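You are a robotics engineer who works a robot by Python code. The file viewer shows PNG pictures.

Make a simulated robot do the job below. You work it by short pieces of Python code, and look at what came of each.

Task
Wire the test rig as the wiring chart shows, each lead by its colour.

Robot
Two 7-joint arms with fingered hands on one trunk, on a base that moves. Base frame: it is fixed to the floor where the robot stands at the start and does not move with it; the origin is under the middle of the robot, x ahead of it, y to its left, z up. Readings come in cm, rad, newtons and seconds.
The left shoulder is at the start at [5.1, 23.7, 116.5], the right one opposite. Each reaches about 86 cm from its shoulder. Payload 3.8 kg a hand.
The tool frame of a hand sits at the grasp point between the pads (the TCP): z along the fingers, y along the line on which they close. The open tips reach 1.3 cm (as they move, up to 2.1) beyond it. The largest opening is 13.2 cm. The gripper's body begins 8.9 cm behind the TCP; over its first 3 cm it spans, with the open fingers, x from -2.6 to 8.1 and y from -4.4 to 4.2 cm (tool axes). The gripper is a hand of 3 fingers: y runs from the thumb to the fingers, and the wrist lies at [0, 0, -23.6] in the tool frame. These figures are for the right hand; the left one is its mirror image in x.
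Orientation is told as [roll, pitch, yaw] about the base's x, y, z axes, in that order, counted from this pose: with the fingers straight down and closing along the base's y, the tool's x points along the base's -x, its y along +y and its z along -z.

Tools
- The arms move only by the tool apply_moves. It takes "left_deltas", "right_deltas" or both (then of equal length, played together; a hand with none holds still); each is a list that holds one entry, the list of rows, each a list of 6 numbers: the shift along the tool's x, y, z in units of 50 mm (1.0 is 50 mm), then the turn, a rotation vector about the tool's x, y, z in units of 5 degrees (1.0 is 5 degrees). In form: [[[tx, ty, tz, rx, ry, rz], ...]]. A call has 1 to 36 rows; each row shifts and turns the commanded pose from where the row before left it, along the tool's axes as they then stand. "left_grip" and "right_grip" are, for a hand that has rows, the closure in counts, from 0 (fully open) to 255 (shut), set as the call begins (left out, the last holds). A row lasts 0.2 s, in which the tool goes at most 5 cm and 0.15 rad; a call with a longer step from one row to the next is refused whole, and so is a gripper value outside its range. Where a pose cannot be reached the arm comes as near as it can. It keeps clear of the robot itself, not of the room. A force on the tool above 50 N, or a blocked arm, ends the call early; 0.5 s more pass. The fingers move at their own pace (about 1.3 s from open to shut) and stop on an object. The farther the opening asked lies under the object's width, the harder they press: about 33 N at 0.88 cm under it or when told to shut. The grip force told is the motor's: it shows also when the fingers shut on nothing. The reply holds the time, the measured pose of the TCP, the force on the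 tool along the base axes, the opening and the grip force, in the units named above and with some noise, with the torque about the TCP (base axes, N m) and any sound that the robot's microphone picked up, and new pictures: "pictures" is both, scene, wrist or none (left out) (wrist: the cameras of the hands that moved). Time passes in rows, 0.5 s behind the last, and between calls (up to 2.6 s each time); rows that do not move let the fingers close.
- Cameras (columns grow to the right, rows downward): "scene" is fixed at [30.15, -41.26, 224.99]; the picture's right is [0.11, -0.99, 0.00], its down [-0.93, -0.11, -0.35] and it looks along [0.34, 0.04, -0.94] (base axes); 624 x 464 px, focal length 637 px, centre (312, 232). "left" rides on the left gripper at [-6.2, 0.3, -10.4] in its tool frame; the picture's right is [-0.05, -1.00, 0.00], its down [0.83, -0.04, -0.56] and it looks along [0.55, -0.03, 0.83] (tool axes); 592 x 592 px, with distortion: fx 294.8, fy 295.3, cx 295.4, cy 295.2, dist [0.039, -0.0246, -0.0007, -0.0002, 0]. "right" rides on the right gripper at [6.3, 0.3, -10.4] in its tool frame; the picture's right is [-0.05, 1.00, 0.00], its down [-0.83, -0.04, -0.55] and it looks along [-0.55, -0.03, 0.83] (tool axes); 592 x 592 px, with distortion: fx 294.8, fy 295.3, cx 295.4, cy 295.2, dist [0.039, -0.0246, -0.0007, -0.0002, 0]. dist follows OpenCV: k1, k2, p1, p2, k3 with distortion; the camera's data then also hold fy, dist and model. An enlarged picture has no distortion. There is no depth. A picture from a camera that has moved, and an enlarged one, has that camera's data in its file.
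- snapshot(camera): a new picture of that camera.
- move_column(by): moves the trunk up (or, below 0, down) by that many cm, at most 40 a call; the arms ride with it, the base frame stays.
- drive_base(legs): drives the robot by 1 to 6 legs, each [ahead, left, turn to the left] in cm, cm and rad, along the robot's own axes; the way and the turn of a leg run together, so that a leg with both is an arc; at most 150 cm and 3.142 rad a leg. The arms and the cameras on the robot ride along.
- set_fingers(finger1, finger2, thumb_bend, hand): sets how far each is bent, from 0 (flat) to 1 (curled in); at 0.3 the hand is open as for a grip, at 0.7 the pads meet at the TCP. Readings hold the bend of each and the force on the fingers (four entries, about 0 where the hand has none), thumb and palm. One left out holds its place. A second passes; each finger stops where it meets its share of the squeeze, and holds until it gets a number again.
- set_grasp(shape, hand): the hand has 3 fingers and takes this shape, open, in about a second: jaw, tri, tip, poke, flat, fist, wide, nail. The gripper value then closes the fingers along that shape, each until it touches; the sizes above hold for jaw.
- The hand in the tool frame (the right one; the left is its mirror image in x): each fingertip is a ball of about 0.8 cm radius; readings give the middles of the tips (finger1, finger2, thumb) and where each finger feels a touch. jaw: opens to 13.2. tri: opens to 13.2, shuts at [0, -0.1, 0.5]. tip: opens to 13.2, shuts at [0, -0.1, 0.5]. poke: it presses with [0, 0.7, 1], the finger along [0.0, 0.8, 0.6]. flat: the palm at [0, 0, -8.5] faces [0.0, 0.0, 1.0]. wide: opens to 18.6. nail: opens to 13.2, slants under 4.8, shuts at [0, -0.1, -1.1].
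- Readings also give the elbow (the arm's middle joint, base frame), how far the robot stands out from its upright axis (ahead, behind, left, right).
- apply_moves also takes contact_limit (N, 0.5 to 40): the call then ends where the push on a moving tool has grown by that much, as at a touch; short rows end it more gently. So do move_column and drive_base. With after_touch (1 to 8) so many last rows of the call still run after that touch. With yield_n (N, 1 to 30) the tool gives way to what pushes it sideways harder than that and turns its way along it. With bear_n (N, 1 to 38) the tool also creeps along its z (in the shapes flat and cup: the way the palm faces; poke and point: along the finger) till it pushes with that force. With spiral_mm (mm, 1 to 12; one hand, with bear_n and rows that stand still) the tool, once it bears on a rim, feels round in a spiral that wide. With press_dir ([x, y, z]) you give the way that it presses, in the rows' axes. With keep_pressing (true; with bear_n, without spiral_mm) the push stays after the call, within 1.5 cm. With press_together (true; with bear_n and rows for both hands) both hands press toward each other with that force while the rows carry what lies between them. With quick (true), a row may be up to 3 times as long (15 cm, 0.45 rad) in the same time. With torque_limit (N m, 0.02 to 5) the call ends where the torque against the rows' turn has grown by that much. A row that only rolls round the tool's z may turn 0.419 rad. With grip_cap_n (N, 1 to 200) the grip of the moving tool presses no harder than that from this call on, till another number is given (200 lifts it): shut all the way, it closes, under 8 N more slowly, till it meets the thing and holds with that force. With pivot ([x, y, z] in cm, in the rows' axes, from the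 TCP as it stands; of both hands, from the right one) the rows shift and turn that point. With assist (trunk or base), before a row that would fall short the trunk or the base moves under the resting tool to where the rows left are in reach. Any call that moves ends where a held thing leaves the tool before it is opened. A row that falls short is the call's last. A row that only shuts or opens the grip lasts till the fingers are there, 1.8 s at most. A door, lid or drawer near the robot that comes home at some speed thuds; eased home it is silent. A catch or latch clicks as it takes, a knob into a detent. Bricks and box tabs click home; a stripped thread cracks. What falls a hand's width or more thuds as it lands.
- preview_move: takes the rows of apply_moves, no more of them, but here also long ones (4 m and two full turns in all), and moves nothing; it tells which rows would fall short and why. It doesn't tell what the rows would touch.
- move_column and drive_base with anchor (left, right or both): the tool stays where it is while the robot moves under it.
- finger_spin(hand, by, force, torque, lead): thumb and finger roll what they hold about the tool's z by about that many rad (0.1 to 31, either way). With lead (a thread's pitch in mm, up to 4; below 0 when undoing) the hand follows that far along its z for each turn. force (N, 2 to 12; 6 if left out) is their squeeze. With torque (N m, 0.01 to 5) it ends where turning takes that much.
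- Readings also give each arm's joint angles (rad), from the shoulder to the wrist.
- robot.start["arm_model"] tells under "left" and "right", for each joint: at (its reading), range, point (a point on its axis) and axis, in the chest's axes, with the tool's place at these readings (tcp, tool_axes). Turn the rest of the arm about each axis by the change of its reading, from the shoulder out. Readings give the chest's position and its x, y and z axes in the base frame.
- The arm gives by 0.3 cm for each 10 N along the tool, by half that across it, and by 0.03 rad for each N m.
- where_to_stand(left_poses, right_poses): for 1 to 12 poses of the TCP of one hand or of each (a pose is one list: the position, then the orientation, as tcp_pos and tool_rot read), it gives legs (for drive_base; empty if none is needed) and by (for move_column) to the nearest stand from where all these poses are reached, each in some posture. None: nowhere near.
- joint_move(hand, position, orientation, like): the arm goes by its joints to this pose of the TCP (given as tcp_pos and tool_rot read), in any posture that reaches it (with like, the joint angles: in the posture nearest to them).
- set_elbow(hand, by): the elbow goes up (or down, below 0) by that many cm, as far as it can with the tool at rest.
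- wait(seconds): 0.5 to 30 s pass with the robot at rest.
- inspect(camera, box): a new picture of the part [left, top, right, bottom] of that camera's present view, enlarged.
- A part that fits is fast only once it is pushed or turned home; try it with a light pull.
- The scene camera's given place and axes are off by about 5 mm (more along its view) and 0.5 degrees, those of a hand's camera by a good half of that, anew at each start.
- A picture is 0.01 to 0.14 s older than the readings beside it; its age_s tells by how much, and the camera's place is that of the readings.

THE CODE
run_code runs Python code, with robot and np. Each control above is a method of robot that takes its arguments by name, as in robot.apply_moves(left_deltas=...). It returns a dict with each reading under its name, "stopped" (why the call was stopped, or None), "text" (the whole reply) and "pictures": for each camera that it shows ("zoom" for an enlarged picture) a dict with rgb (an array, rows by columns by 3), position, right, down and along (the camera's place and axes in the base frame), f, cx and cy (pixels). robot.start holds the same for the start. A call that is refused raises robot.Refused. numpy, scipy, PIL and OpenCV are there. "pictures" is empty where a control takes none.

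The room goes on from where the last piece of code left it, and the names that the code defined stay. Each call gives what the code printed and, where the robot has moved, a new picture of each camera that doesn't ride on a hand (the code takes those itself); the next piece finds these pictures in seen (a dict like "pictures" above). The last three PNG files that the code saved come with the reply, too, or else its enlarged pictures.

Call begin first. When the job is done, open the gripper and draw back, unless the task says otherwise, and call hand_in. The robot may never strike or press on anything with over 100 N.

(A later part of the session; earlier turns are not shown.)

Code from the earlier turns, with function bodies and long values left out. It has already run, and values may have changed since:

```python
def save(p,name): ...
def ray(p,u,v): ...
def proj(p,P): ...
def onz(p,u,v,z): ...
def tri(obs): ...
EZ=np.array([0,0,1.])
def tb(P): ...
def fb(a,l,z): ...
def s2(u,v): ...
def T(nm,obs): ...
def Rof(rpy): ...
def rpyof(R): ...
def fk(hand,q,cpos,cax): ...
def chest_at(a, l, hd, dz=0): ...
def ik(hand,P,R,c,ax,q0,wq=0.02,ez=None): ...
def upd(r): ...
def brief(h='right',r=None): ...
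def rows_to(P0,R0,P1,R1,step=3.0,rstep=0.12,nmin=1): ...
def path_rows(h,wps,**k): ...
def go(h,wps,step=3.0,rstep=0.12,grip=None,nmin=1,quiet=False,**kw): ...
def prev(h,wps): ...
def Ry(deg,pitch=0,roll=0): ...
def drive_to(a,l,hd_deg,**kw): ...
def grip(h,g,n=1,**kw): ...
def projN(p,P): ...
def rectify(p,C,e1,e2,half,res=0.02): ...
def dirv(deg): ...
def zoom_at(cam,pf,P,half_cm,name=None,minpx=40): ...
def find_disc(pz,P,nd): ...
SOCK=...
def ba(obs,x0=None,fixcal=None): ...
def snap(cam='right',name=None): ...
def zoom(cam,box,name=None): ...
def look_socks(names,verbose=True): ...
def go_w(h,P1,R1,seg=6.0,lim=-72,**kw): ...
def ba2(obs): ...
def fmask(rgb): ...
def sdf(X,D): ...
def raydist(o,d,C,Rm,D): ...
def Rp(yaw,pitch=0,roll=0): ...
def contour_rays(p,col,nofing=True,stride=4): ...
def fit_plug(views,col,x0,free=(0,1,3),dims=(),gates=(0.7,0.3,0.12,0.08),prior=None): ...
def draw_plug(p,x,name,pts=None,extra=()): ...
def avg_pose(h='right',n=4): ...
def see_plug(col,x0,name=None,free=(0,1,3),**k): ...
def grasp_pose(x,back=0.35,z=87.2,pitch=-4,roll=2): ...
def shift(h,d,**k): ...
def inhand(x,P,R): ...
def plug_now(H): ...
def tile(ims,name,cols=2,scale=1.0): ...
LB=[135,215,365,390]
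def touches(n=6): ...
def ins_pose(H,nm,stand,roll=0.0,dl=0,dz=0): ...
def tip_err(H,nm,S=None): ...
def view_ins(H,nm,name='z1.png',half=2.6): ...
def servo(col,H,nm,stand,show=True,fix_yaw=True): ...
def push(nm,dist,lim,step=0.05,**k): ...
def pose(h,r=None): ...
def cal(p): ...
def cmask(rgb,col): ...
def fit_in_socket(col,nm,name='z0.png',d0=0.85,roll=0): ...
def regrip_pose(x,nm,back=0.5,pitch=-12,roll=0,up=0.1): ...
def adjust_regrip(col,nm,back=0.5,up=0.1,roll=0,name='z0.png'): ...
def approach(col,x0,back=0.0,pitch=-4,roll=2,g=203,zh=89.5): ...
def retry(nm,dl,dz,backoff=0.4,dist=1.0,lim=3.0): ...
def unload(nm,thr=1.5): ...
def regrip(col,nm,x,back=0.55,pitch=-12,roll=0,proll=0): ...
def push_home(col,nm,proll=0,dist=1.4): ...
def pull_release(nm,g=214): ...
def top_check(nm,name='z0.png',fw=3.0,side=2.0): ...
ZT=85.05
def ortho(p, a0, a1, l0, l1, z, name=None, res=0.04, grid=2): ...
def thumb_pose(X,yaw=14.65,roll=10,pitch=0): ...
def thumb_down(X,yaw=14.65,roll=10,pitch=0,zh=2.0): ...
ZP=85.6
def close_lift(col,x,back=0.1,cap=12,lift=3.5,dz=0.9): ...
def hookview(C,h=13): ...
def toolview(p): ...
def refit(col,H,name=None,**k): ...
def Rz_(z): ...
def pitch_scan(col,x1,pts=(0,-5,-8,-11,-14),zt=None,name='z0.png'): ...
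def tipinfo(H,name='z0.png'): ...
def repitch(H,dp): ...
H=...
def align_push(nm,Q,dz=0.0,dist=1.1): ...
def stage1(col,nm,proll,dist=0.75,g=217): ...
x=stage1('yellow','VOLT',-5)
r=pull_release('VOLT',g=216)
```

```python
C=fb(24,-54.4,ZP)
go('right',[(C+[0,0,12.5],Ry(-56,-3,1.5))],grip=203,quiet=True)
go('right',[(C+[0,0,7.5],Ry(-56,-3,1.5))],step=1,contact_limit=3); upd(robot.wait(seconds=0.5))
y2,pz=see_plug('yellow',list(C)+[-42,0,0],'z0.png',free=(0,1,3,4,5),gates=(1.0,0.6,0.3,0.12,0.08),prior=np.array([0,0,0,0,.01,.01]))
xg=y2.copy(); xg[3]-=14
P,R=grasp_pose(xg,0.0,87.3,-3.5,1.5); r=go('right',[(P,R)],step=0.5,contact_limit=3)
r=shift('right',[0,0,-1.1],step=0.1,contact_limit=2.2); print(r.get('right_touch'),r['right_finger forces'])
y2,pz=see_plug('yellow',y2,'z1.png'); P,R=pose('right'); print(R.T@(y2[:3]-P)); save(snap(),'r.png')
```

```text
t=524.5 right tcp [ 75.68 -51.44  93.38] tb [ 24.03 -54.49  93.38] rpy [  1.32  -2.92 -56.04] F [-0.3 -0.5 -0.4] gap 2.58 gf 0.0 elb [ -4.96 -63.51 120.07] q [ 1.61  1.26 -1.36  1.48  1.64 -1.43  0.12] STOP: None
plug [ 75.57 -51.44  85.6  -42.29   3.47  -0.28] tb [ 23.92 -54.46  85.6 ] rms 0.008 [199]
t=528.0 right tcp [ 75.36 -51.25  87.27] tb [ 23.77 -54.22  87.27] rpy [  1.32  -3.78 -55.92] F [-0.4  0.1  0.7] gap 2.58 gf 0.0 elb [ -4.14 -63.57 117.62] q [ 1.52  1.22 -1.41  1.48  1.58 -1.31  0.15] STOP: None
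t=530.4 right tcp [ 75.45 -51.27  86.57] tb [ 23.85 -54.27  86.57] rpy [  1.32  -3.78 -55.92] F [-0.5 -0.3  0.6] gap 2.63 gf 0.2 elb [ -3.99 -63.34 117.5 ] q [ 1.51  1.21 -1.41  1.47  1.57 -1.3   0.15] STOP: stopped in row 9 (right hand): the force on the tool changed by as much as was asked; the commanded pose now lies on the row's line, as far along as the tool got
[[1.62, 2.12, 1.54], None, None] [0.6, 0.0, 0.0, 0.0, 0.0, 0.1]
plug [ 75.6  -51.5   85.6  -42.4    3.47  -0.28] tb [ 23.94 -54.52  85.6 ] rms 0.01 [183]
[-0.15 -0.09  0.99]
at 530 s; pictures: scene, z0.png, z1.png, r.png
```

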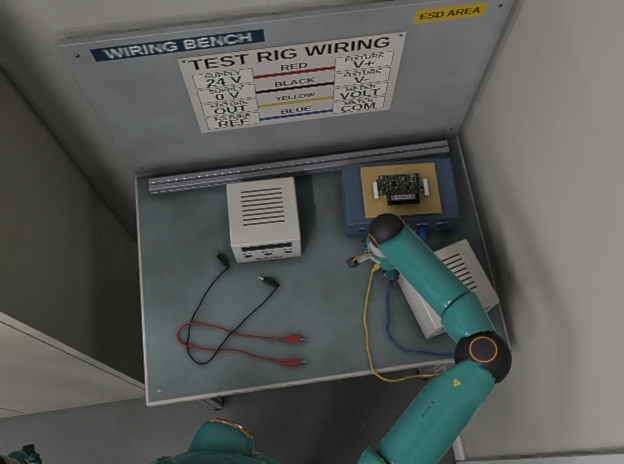

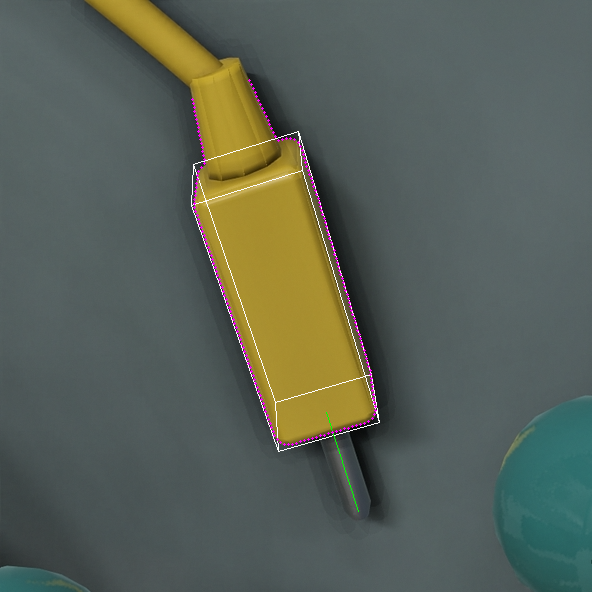

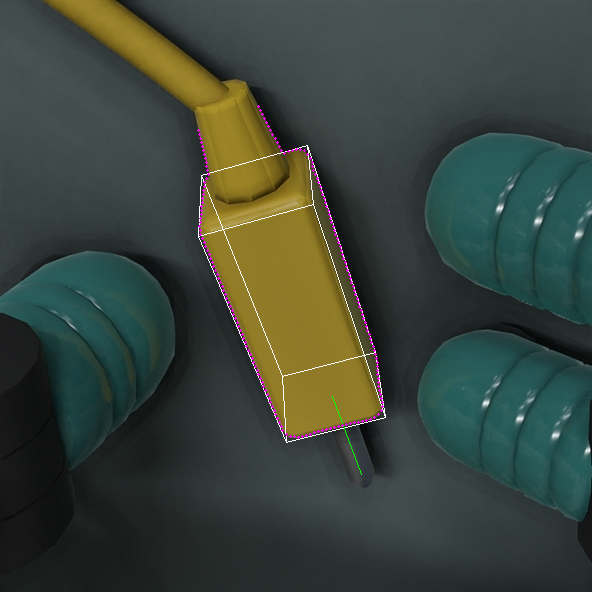

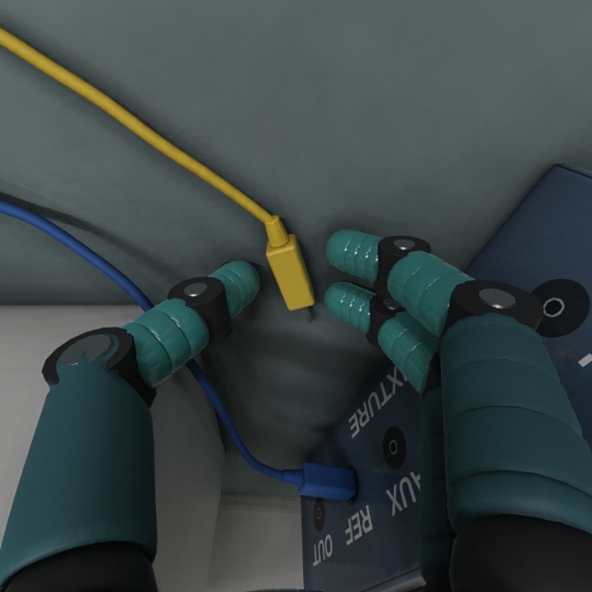

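```python
grip('right',229,n=2)
y2[4:]=0; y2[3]=-53
y2,pz=see_plug('yellow',y2,'z0.png'); P,R=pose('right'); print(R.T@(y2[:3]-P))
grip('right',215,n=2)
H=close_lift('yellow',y2,back=0.1,cap=12,dz=0.93); tipinfo(H);
```

```text
grip 229 gap 1.47 gf 7.3 tips [[1.12, 1.21, 0.36], [-1.27, 1.09, 0.47], [-0.03, -1.29, 0.21]] bend [0.68, 0.68, 0.66] ff [2.4, 3.0, 0.0, 0.0, 5.3, 0.0] None
plug [ 75.56 -51.51  85.6  -57.03   0.     0.  ] tb [ 23.9  -54.53  85.6 ] rms 0.012 [125]
[-0.14 -0.14  0.97]
grip 215 gap 2.0 gf 0.0 tips [[1.1, 1.8, 0.59], [-1.16, 1.68, 0.48], [0.06, -1.87, 0.39]] bend [0.64, 0.64, 0.64] ff [0.0, 0.0, 0.1, 0.0, 0.1, 0.0] None
plug [ 75.52 -51.42  85.63 -56.31   0.     0.  ] tb [ 23.88 -54.43  85.63] rms 0.008 [196]
c [-0.04 -0.13  0.95]
grip 255 gap 0.78 gf 11.4 tips [[1.13, 1.28, 0.66], [-1.18, 1.25, 0.57], [0.05, -1.37, 0.41]] bend [0.67, 0.67, 0.68] ff [2.5, 1.7, 0.0, 0.1, 3.3, 0.0] None
tips [[1.19, 1.21, 0.53], [-1.21, 1.19, 0.46], [-0.02, -1.24, 0.4]] touch [[1.2, 0.61, 0.57], [-1.2, 0.6, 0.48], [0.04, -0.6, 0.44]] F [-0.6   0.1   0.15] [5.4, 4.9, 0.0, 0.1, 10.2, 0.0] gap 0.89
plug [ 75.38 -51.46  85.62 -55.53   0.     0.  ] tb [ 23.74 -54.44  85.62] rms 0.013 [119]
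held [-0.08 -0.08  0.91] axis [-1.    0.01  0.06]
t=536.7 right tcp [ 75.41 -51.39  90.07] tb [ 23.78 -54.37  90.07] rpy [  1.26  -3.67 -55.98] F [-0.2 -0.4  0.1] gap 0.89 gf 12.4 elb [ -4.59 -63.47 118.95] q [ 1.56  1.24 -1.38  1.49  1.6  -1.37  0.14] STOP: None
tips [[1.19, 1.21, 0.53], [-1.21, 1.19, 0.46], [-0.02, -1.24, 0.4]] touch [[1.1, 0.59, 0.44], [-1.2, 0.61, 0.54], [-0.03, -0.64, 0.36]] F [ 0.2  0.3 -0.1] [5.2, 4.9, 0.0, 0.0, 10.3, 0.0] gap 0.89
held [-0.08 -0.08  0.91] axis [-1.    0.01  0.06] rms 0.016 [119]
tip px [312.11 488.2 ] rear top px [287.98 201.59]
at 538 s; pictures: scene, z1.png, z0.png
```

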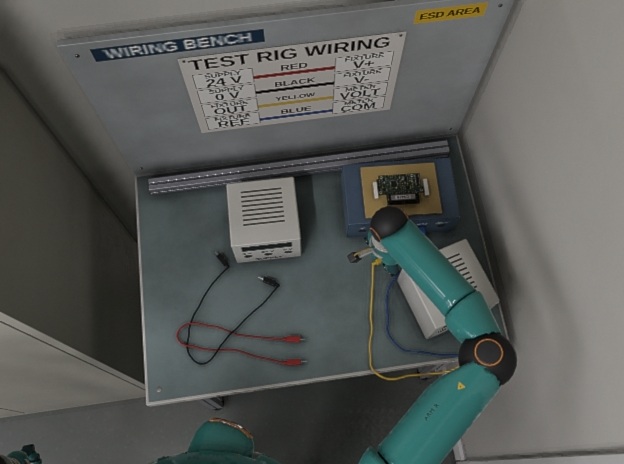

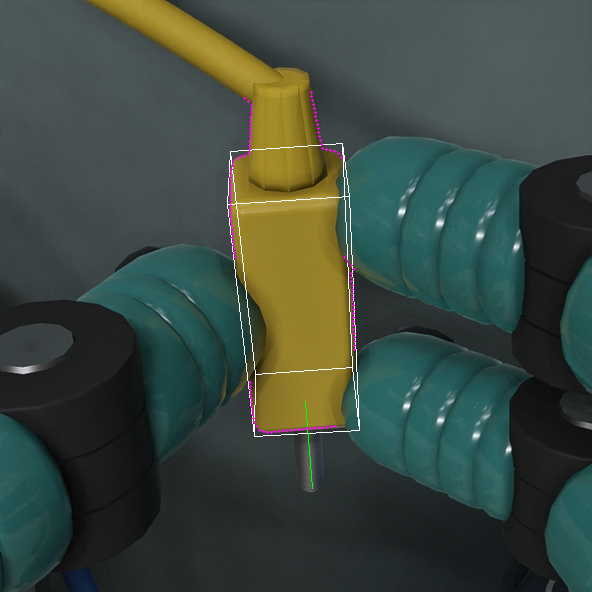

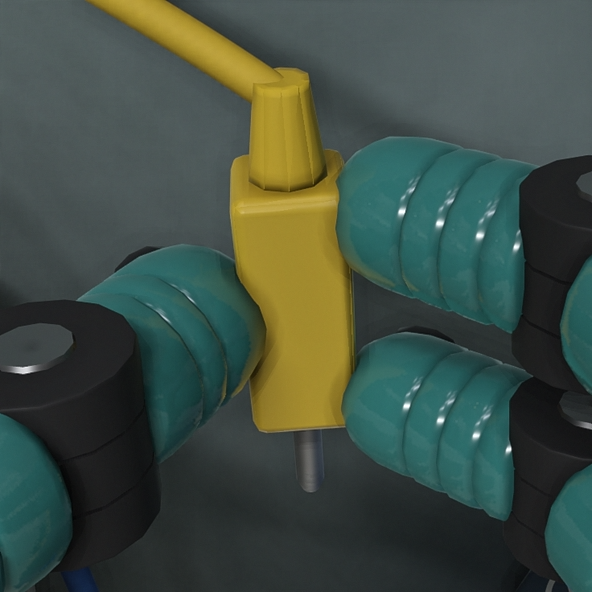

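```python
P,R=ins_pose(H,'OUT',1.0,roll=3)
go('right',[(fb(24,-50,93),None)],step=1.5,quiet=True,contact_limit=4)
go('right',[(None,R)],rstep=0.1,quiet=True)
H=refit('yellow',H); P,R=ins_pose(H,'OUT',1.0,roll=3)
r=go('right',[(P+15*dirv(100.9)+[0,0,3],R),(P+[0,0,3],R)],step=0.8,contact_limit=3)
if not r['stopped']: r=go('right',[(P,R)],step=0.5,contact_limit=3)
upd(robot.wait(seconds=0.5)); Q=look_socks(['OUT']); pz=view_ins(H,'OUT'); save(snap(),'r.png'); touches(1)
```

```text
held [-0.08 -0.07  0.91] axis [-1.    0.    0.06] rms 0.015 [121]
t=551.4 right tcp [ 81.27 -64.58  93.18] tb [ 26.12 -68.62  93.18] rpy [ 4.47 -3.84 10.6 ] F [0.  0.9 0.9] gap 0.86 gf 12.2 elb [ -4.49 -64.11 118.16] q [ 1.5   1.23 -1.24  0.89  1.75 -1.46 -1.63] STOP: None
t=553.1 right tcp [ 81.15 -64.96  90.15] tb [ 25.9  -68.95  90.15] rpy [ 4.13 -3.72 10.31] F [-0.1 -0.4  0.5] gap 0.86 gf 12.5 elb [ -4.64 -63.68 117.01] q [ 1.46  1.22 -1.29  0.89  1.78 -1.39 -1.64] STOP: None
tip px [288.55 278.5 ] sock px [306.43 363.43] err [-1.01 -0.1  -0.05] -0.09509011474341023 -0.044490118692095765
tips [[1.19, 1.21, 0.53], [-1.21, 1.19, 0.46], [-0.02, -1.24, 0.4]] touch [[1.19, 0.59, 0.5], [-1.12, 0.61, 0.52], [0.0, -0.64, 0.41]] F [-0.1  0.2  0.1] [4.9, 5.0, 0.0, 0.0, 10.0, 0.0] gap 0.76
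at 554 s; pictures: scene, z1.png, r.png
```

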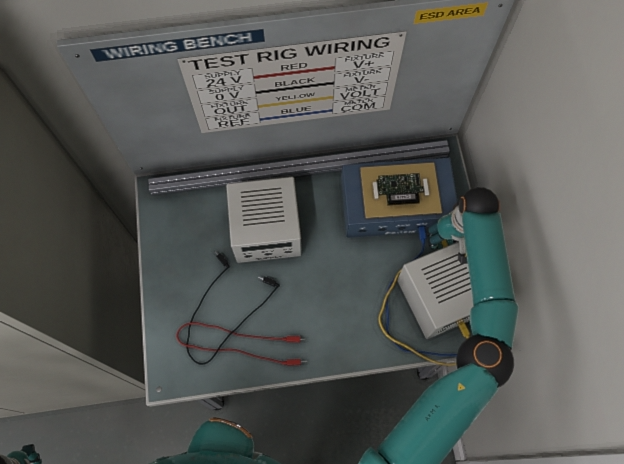

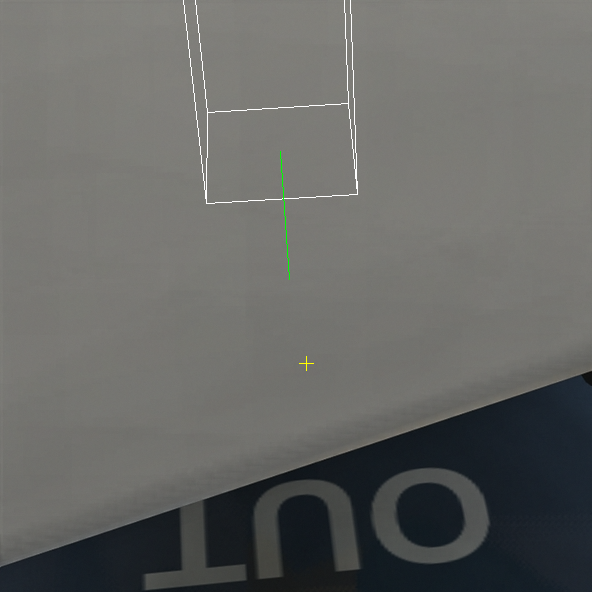

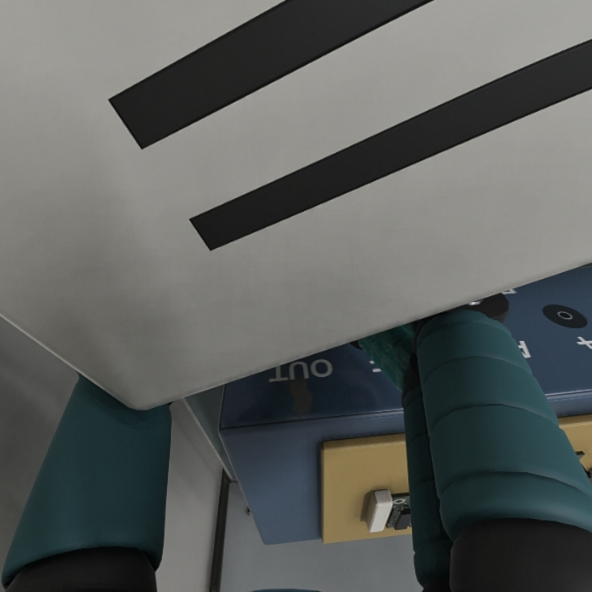

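```python
Qs=look_socks(['V+','V-'])
e,ey,ep=tip_err(H,'OUT'); nd=SOCK['OUT'][1]
shift('right',(-0.3-e[0])*dirv(nd)-(e[1]+0.05)*dirv(nd+90)+(-0.05-e[2])*EZ,step=0.15,contact_limit=3)
upd(robot.wait(seconds=0.5)); pz=view_ins(H,'OUT'); save(pz,'z0.png')
```

```text
V+ [ 82.63 -50.88  89.34] d [ 0.01 -0.06  0.02] 0.908 0.006
t=555.4 right tcp [ 81.79 -64.81  90.28] tb [ 26.56 -68.97  90.28] rpy [ 4.13 -3.72 10.31] F [-0.2  0.6 -0.8] gap 0.76 gf 12.0 elb [ -3.94 -63.22 116.87] q [ 1.47  1.19 -1.29  0.84  1.77 -1.4  -1.66] STOP: None
tip px [291.44 308.51] sock px [301.64 334.9 ] err [-0.39 -0.08  0.06] -0.07603768160942082 -0.0646690092829553
at 556 s; pictures: scene, z1.png, z0.png
```

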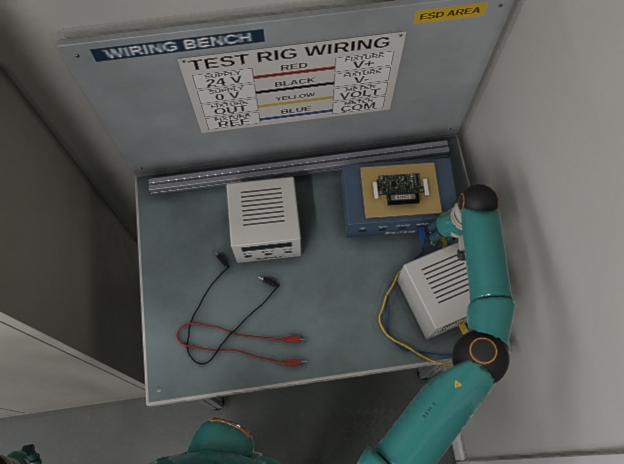

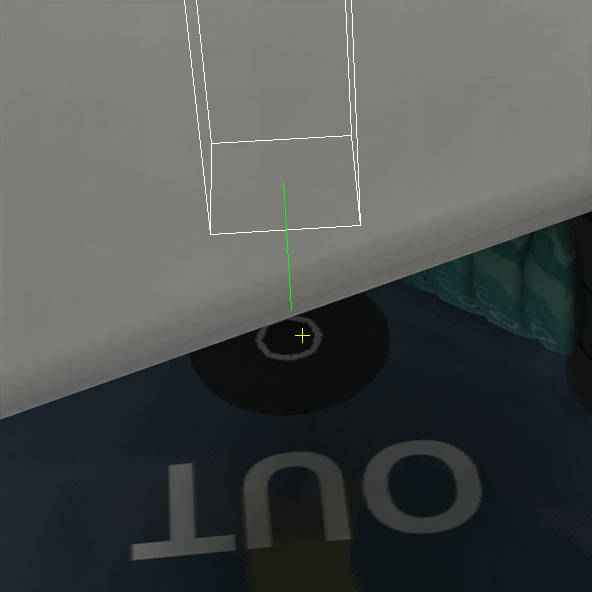

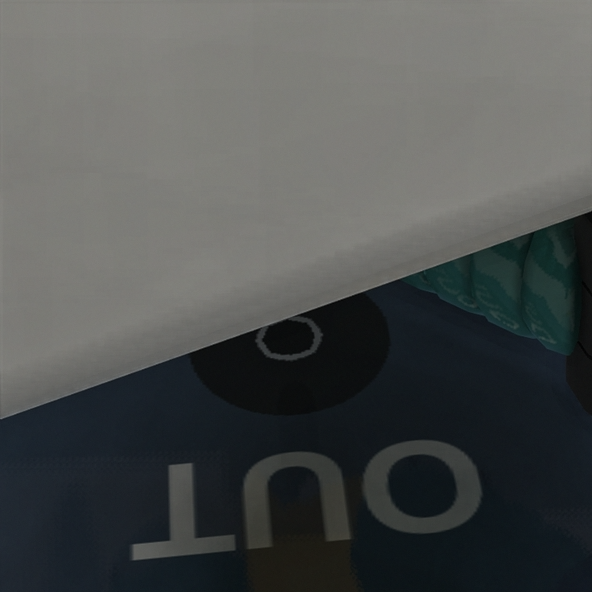

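```python
shift('right',-0.04*dirv(nd+90)+[0,0,-0.06],quiet=True)
r=push('OUT',1.0,3.0); view_ins(H,'OUT','z1.png'); print(r.get('right_touch'))
```

```text
moved 0.85 F(n,l,z) [-0.91  0.58 -1.3 ] ff [5.3, 5.2, 0.0, 0.0, 10.2, 0.0] gap 0.79 stopped in row 20 (right hand): the forc []
tip px [296.82 345.5 ] sock px [300.92 299.69] err [ 0.53 -0.07  0.01] -0.10445041758524631 -0.05893823839465493
[[1.06, 0.63, 0.46], [-1.2, 0.6, 0.41], [0.03, -0.58, 0.5]]
at 561 s; pictures: scene, z1.png
```

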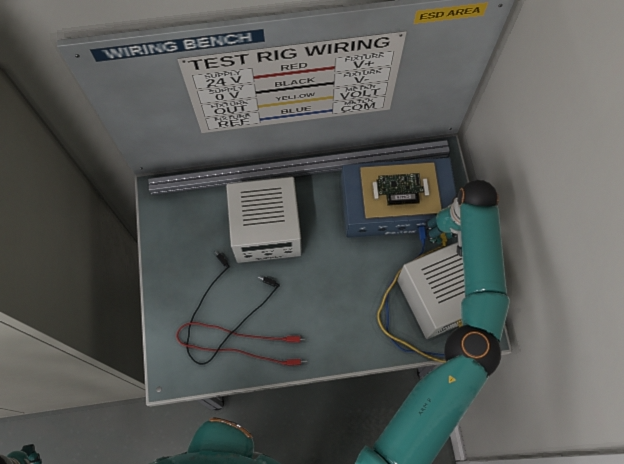

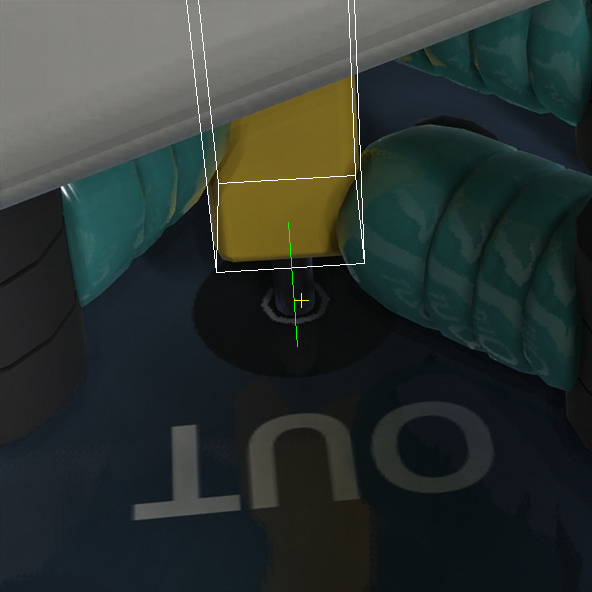

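```python
x=stage1('yellow','OUT',3,dist=0.7)
```

```text
moved 0.37 F(n,l,z) [-5.22  0.39  0.3 ] ff [6.2, 5.5, 0.1, 0.0, 10.8, 0.0] gap 0.89  []
[[1.13, 0.61, 0.48], [-1.19, 0.75, 0.49], [-0.02, -0.57, 0.43]]
depth by model [ 0.9  -0.08  0.08]
unloaded F 0.8
grip 217 gap 1.96 gf 0.0 tips [[1.32, 1.65, 0.41], [-1.22, 1.62, 0.46], [0.04, -1.78, 0.38]] bend [0.64, 0.64, 0.64] ff [0.0, 0.1, 0.1, 0.0, 0.1, 0.1] None
plug [ 83.17 -64.55  89.31  10.72   0.     3.  ] tb [ 27.96 -69.07  89.31] rms 0.013 [129]
depth 0.86 lat -0.08 yaw -0.2
[-0.04 -0.08  0.93]
at 568 s; pictures: scene, z0.png, z1.png
```

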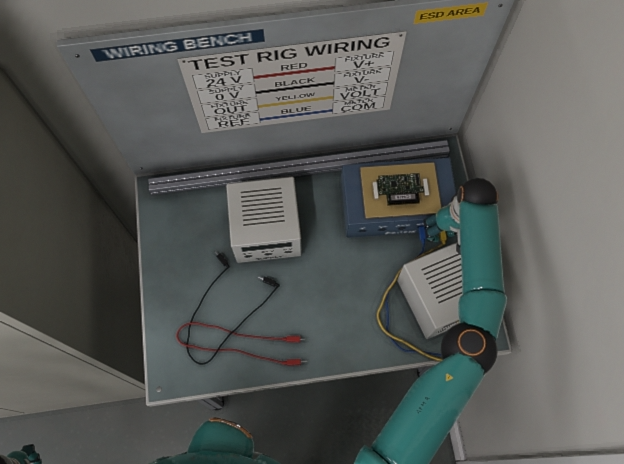

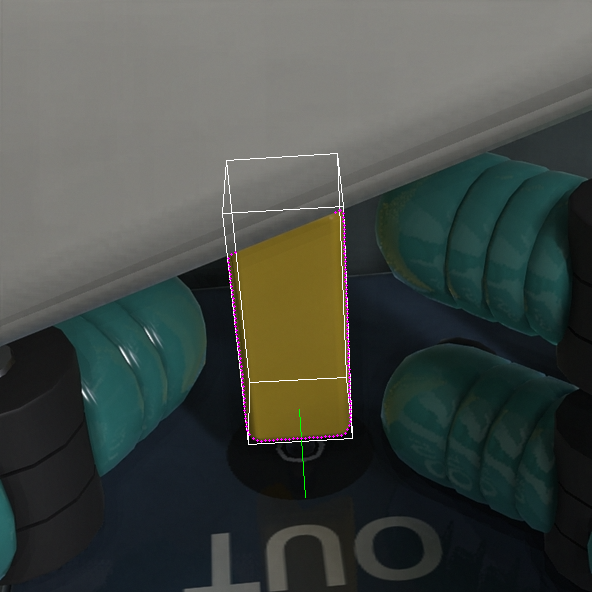

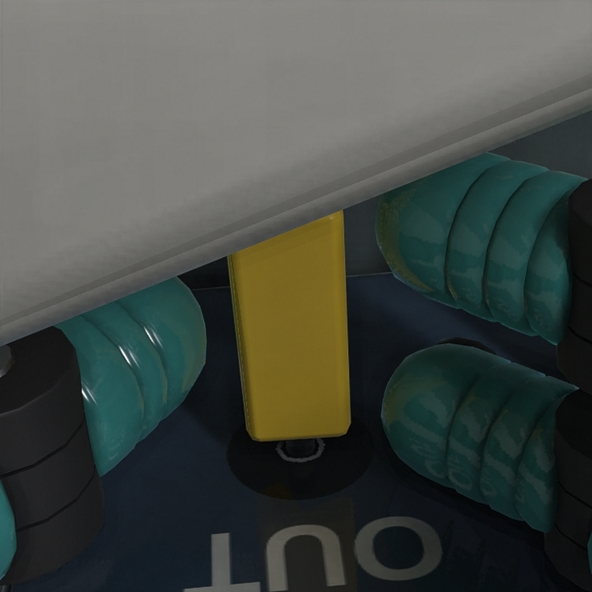

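```python
P,R=regrip_pose(x,'OUT',back=0.58,pitch=-6.5,roll=4)
r=go('right',[(P,R)],step=0.3,rstep=0.04,contact_limit=3); upd(robot.wait(seconds=0.5))
pf=snap('right'); pz=zoom_at('right',pf,x[:3],3.3); draw_plug(pz,x,'z0.png',extra=[SOCK['OUT'][0]])
P1,R1=pose('right'); d=P-P1; print('left to go',np.array([d@dirv(nd),d@dirv(nd+90),d[2]]))
```

```text
t=569.3 right tcp [ 82.38 -64.75  89.89] tb [ 27.15 -69.06  89.89] rpy [ 4.13 -6.36 10.83] F [-0.1 -0.5  0.6] gap 2.0 gf 0.0 elb [ -3.98 -63.49 116.76] q [ 1.45  1.2  -1.26  0.86  1.76 -1.35 -1.66] STOP: None
left to go [ 0.07  0.11 -0.06]
at 570 s; pictures: scene, z0.png
```

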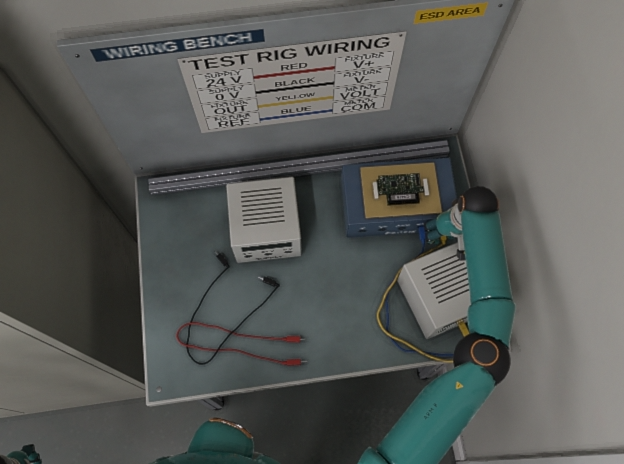

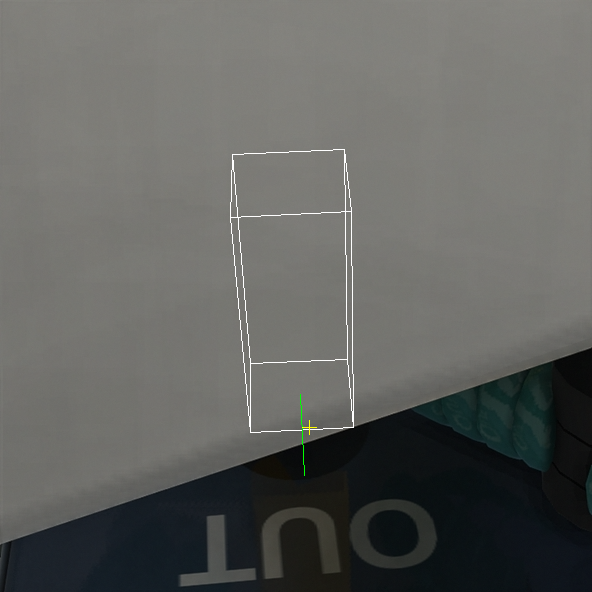

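```python
shift('right',0.08*dirv(nd)+0.06*dirv(nd+90)+[0,0,-0.03],quiet=True)
r=grip('right',255,n=1,grip_cap_n=14); T=r.get('right_touch'); print(T,r['right_wrist_force'])
if T and all(t is not None for t in T[:3]) and T[0][0]>0.7:
    r=push('OUT',1.4,13.0,step=0.08); print(r.get('right_touch'))
    x,pz=fit_in_socket('yellow','OUT','z1.png',d0=1.35,roll=3)
```

```text
grip 255 gap 0.89 gf 14.3 tips [[1.2, 1.11, 0.46], [-1.25, 1.17, 0.51], [-0.01, -1.28, 0.37]] bend [0.68, 0.68, 0.68] ff [5.2, 4.2, 0.0, 0.0, 10.0, 0.1] None
[[1.1, 0.68, 0.51], [-1.03, 0.6, 0.39], [-0.01, -0.47, 0.34]] [0.3, -0.6, -0.2]
moved 0.7 F(n,l,z) [-2.5  -1.35 -1.1 ] ff [6.8, 7.3, 0.0, 0.1, 12.9, 0.1] gap 0.79 stopped in row 16 (right hand): the forc ['heard: snap']
[[1.16, 0.7, 0.5], [-1.28, 0.77, 0.59], [0.02, -0.48, 0.34]]
plug [ 83.59 -64.55  89.31  13.11   0.     3.  ] tb [ 28.37 -69.18  89.31] rms 0.019 [60]
depth 1.29 lat -0.16 yaw 2.2
at 575 s; pictures: scene, z1.png
```

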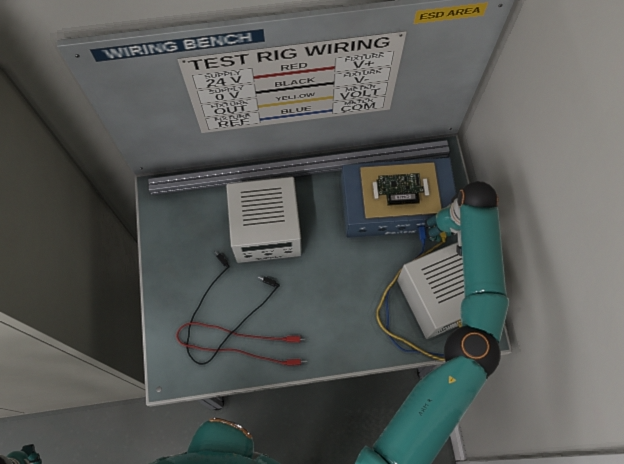

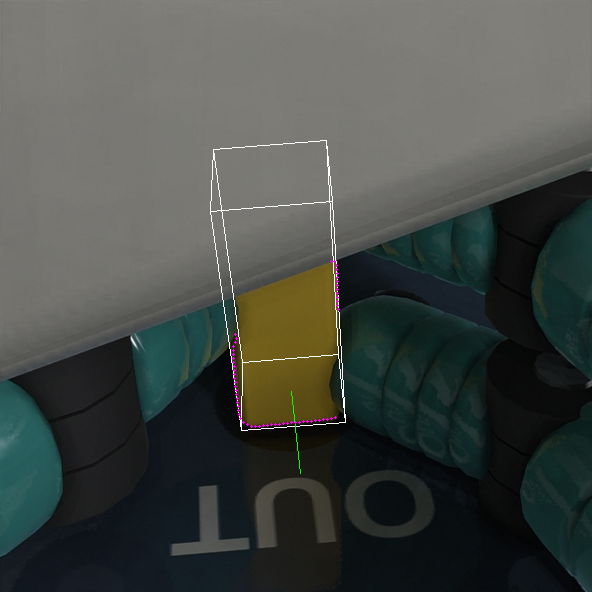

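```python
r=push('OUT',0.4,7.0,step=0.08)
r=pull_release('OUT',g=216)
if not r['stopped']:
    shift('right',[0,0,102-pose('right')[0][2]],step=2,contact_limit=4,quiet=True)
    S,nd=SOCK['OUT']
    go('right',[(S+[0,0,13]+1.0*dirv(nd)+3*dirv(nd+90),Ry(nd,6,0))],step=1.5,contact_limit=4)
    upd(robot.wait(seconds=0.5)); pf=snap('right','r.png'); zoom_at('right',pf,S-1*dirv(nd)+2.2*dirv(nd+90),4.5,'z0.png')
```

```text
moved -0.01 F(n,l,z) [-4.11 -0.74  0.6 ] ff [6.6, 8.5, 0.1, 0.0, 13.6, 0.0] gap 0.83 stopped in row 5 (right hand): the force []
unloaded F 1.2
pull F 0.4 []
grip 216 gap 1.86 gf 0.1 tips [[1.21, 1.76, 0.53], [-1.23, 1.84, 0.42], [-0.1, -1.76, 0.35]] bend [0.64, 0.64, 0.66] ff [0.1, 0.4, 0.0, 0.0, 0.1, 0.1] None
t=583.1 right tcp [ 83.09 -64.46  92.24] tb [ 27.91 -68.96  92.24] rpy [ 3.84 -6.53 11.06] F [-0.1  0.6  0.6] gap 1.83 gf 0.1 elb [ -3.84 -63.18 117.17] q [ 1.48  1.19 -1.24  0.84  1.74 -1.4  -1.66] STOP: None
t=588.9 right tcp [ 84.38 -62.88 102.14] tb [ 29.55 -67.76 102.14] rpy [ 2.18 -0.34 11.17] F [ 1.2 -0.4 -0.4] gap 1.86 gf 0.0 elb [  3.4  -54.06 121.46] q [ 1.78  0.89 -1.27  0.21  1.6  -1.71 -1.91] STOP: None
at 589 s; pictures: scene, r.png, z0.png
```

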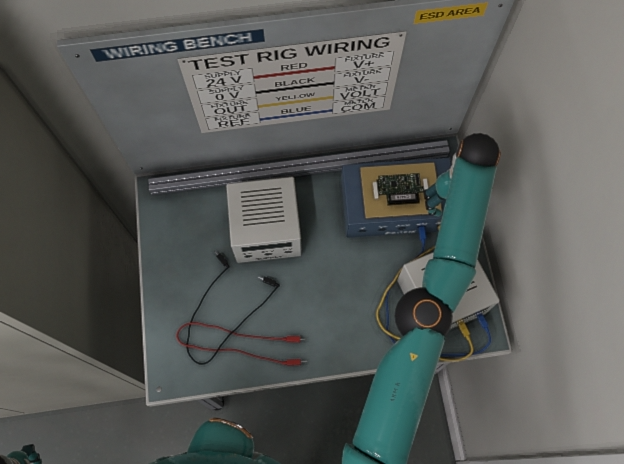

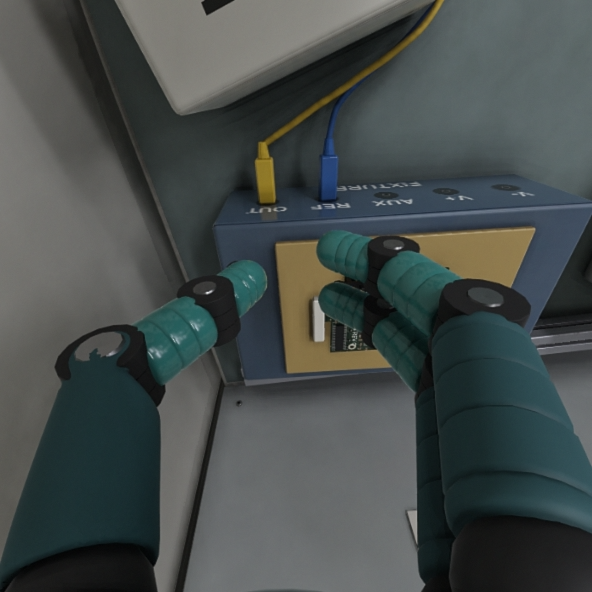

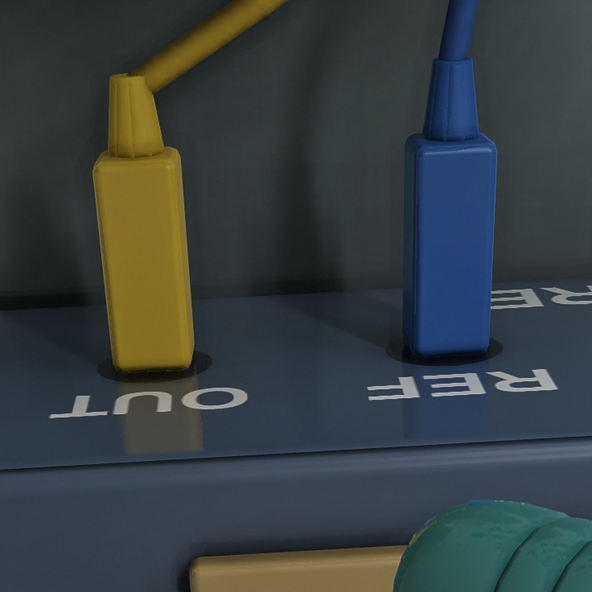

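```python
go_w('right',fb(22,-56,104),Ry(5),seg=15)
wps=[(fb(10,-36,103),Ry(-50)),(fb(5,-32.5,94),Ry(-84,-3.5,1.5))]
r=prev('right',wps+[(fb(4.5,-32,86.5),None)])
if 'short' not in r['text']:
    go('right',wps,grip=205); upd(robot.wait(seconds=0.5)); p=snap('right','r.png')
    r1,pz=see_plug('red',list(fb(4.5,-32,ZP))+[-84,0,0],'z0.png',free=(0,1,3,4,5),gates=(1.5,1.0,0.6,0.3,0.12,0.08),prior=np.array([0,0,0,0,.01,.01]))
```

```text
t=591.2 right tcp [ 73.91 -53.59 103.97] tb [ 21.77 -56.12 103.97] rpy [-0.23 -0.06  4.81] F [0.1 0.8 0.1] gap 1.86 gf 0.0 elb [ -6.71 -64.26 123.92] q [ 1.73  1.35 -1.25  1.45  1.76 -1.68 -1.01] STOP: None
every row is in reach
right fingertips at the last pose, as now bent (base frame): [[52.8, -33.1, 86.2], [53.0, -35.5, 86.2], [49.2, -34.7, 86.2]]
t=594.1 right tcp [ 51.42 -34.88  94.27] tb [  4.75 -32.33  94.27] rpy [  1.55  -3.32 -84.  ] F [ 0.5 -0.1  0.2] gap 2.38 gf 0.0 elb [ -1.26 -59.69 123.06] q [ 1.77  1.12 -1.41  2.35  1.62 -1.46  1.64] STOP: None
plug [ 51.16 -34.59  85.6  -80.54   5.49  -0.37] tb [  4.57 -31.98  85.6 ] rms 0.012 [206]
at 595 s; pictures: scene, r.png, z0.png
```

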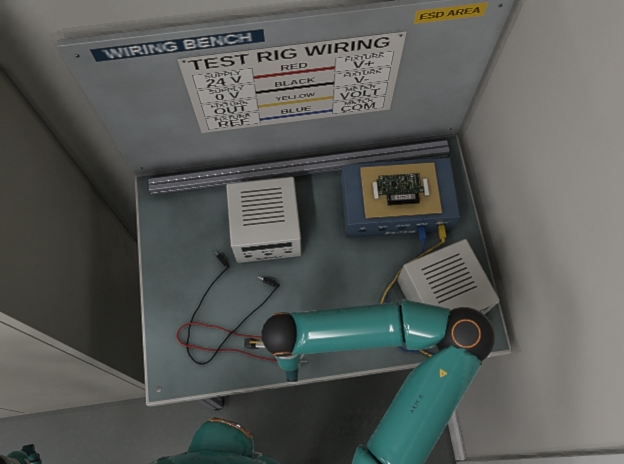

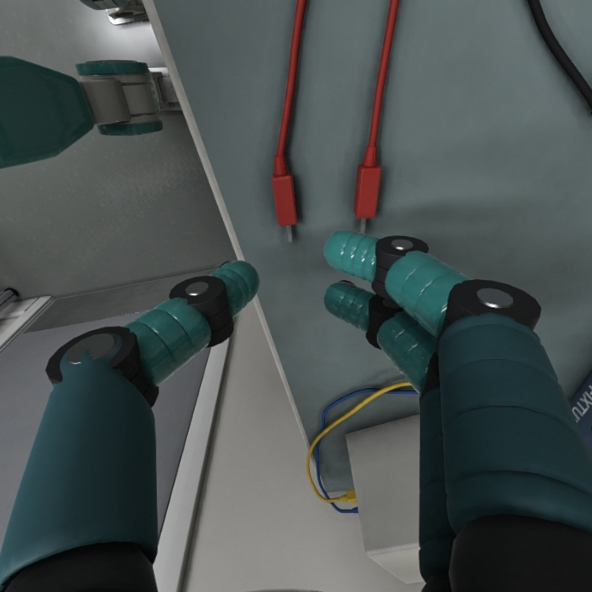

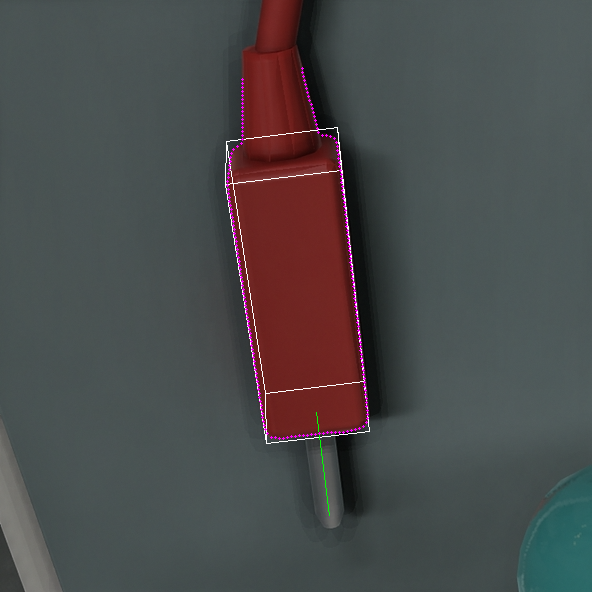

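```python
r1[4:]=0
r1=approach('red',r1,pitch=-3.5,roll=1.5,g=209)
P,R=pose('right')
if abs(P[2]-86.53)<0.2:
    H=close_lift('red',r1,back=0.1,cap=12,dz=0.93); tipinfo(H)
```

```text
None
plug [ 51.2  -34.52  85.6  -80.34   0.     0.  ] tb [  4.62 -31.93  85.6 ] rms 0.011 [202]
None
t=601.3 right tcp [ 51.11 -34.53  86.53] tb [  4.54 -31.91  86.53] rpy [  1.38  -3.44 -80.1 ] F [ 0.6 -0.3  0.1] gap 2.23 gf 0.2 elb [  0.24 -59.08 118.1 ] q [ 1.64  1.04 -1.53  2.32  1.39 -1.37  1.62] STOP: stopped in row 10 (right hand): the force on the tool changed by as much as was asked; the commanded pose now lies on the row's line, as far along as the tool got
[None, None, [0.5, -2.37, 1.5]] [0.0, 0.0, 0.0, 0.0, 0.5, 0.0]
plug [ 51.16 -34.55  85.6  -80.39   0.     0.  ] tb [  4.58 -31.94  85.6 ] rms 0.014 [194]
in tool [ 0.05 -0.1   0.96] yaw off -0.21077303872185382
plug [ 51.15 -34.52  85.63 -80.36   0.     0.  ] tb [  4.58 -31.92  85.63] rms 0.017 [195]
c [ 0.08 -0.1   0.93]
grip 255 gap 0.68 gf 11.8 tips [[1.25, 1.28, 0.43], [-1.23, 1.07, 0.55], [-0.01, -1.26, 0.41]] bend [0.67, 0.68, 0.68] ff [5.3, 5.3, 0.0, 0.1, 10.8, 0.0] None
tips [[1.25, 1.28, 0.43], [-1.2, 1.15, 0.57], [-0.01, -1.26, 0.41]] touch [[1.25, 0.7, 0.5], [-1.1, 0.55, 0.52], [0.02, -0.6, 0.53]] F [-0.1   0.    0.95] [6.0, 6.2, 0.0, 0.0, 12.6, 0.1] gap 0.68
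plug [ 51.35 -34.58  85.61 -83.75   0.     0.  ] tb [  4.75 -32.02  85.61] rms 0.019 [119]
held [-0.21 -0.06  0.96] axis [-1.   -0.06  0.06]
t=605.4 right tcp [ 51.31 -34.29  89.95] tb [  4.79 -31.73  89.95] rpy [  1.49  -3.44 -80.1 ] F [ 0.5 -0.2 -0.2] gap 0.68 gf 12.2 elb [  0.11 -59.18 120.39] q [ 1.7   1.06 -1.47  2.34  1.49 -1.41  1.61] STOP: None
tips [[1.25, 1.28, 0.43], [-1.25, 1.03, 0.54], [-0.01, -1.26, 0.41]] touch [[1.18, 0.72, 0.48], [-1.08, 0.5, 0.52], [-0.06, -0.57, 0.39]] F [ 0.3  0.4 -0.1] [5.6, 7.0, 0.0, 0.0, 12.6, 0.0] gap 0.68
held [-0.23 -0.08  0.96] axis [-1.   -0.07  0.06] rms 0.018 [123]
tip px [291.96 488.14] rear top px [299.71 202.45]
at 606 s; pictures: scene, z1.png, z0.png
```

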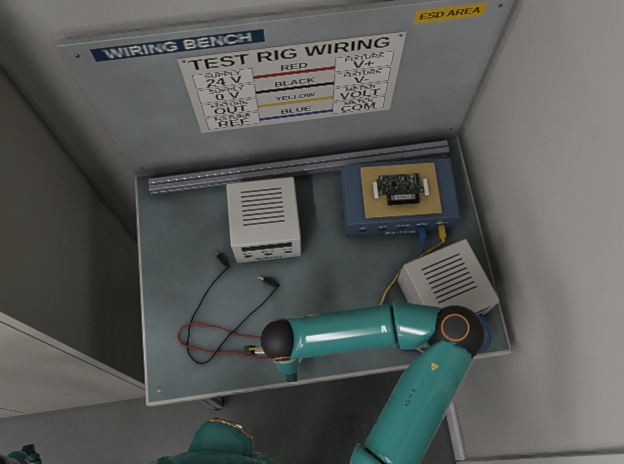

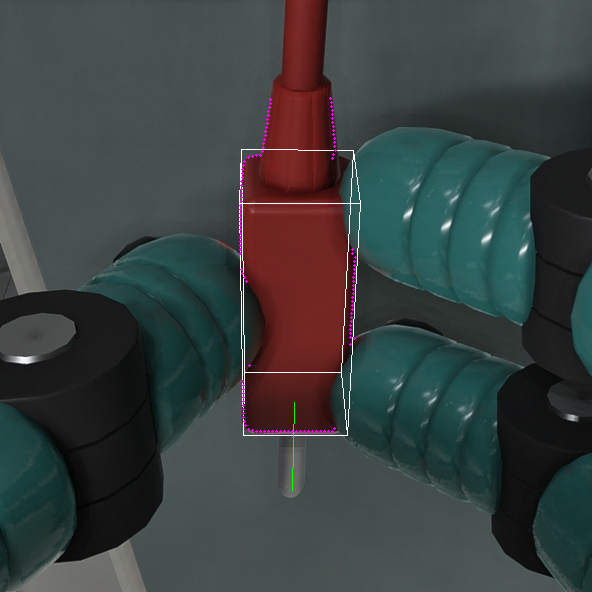

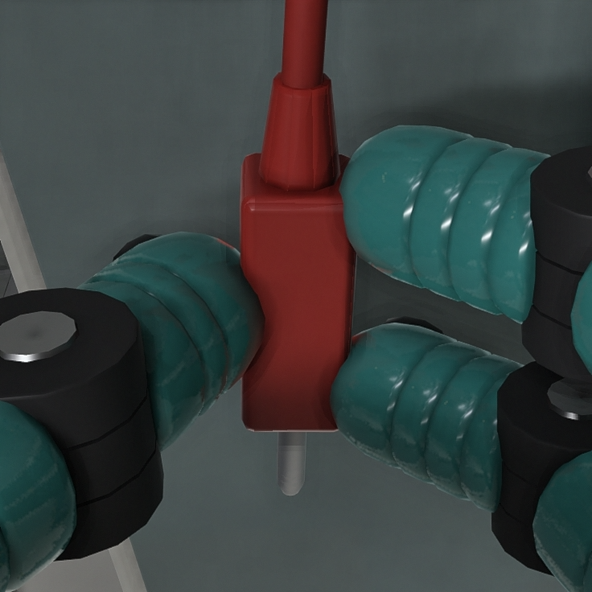

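```python
ims=[]
go('right',[(fb(5.5,-38,91.5),None),(fb(7,-47,92),Ry(-72,-3.5,1.5))],step=1.5,quiet=True); ims.append(zoom('scene',LB))
P,R=ins_pose(H,'V+',1.3,roll=0)
go('right',[(fb(16,-49,93),Ry(-30,-3.5,1.5)),(fb(24,-52,92.5),R)],step=1.5,quiet=True); ims.append(zoom('scene',LB))
H=refit('red',H); P,R=ins_pose(H,'V+',1.3,roll=0)
r=go('right',[(P+[0,0,1.5],R),(P,R)],step=0.7,contact_limit=3.5)
upd(robot.wait(seconds=0.5)); H=refit('red',H); Q=look_socks(['V+']); tipinfo(H); pz=view_ins(H,'V+'); tile(ims,'t.png'); touches(1)
```

```text
held [-0.22 -0.06  0.96] axis [-1.   -0.07  0.06] rms 0.016 [120]
t=615.3 right tcp [ 78.36 -51.78  89.94] tb [ 26.54 -55.5   89.94] rpy [ 1.49 -3.15 14.9 ] F [-1.3  0.4 -1. ] gap 0.62 gf 11.9 elb [ -3.46 -62.85 118.94] q [ 1.56  1.2  -1.41  1.31  1.7  -1.32 -1.25] STOP: None
held [-0.24 -0.06  0.96] axis [-1.   -0.07  0.06] rms 0.016 [121]
   V+ [ 82.62 -50.86  89.32] d [ 0.01 -0.04  0.01] 0.901 0.007
tip px [292.53 489.09] rear top px [299.51 203.03]
tip px [288.46 260.99] sock px [301.65 376.85] err [-1.17 -0.13 -0.28] 0.06279054515217908 0.16161281280702336
tips [[1.15, 1.22, 0.54], [-1.25, 1.03, 0.54], [-0.01, -1.26, 0.41]] touch [[1.2, 0.72, 0.5], [-1.11, 0.48, 0.48], [0.01, -0.58, 0.45]] F [ 0.6  0.8 -1.3] [5.7, 6.1, 0.0, 0.1, 11.7, 0.0] gap 0.62
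at 616 s; pictures: scene, z0.png, z1.png, t.png
```

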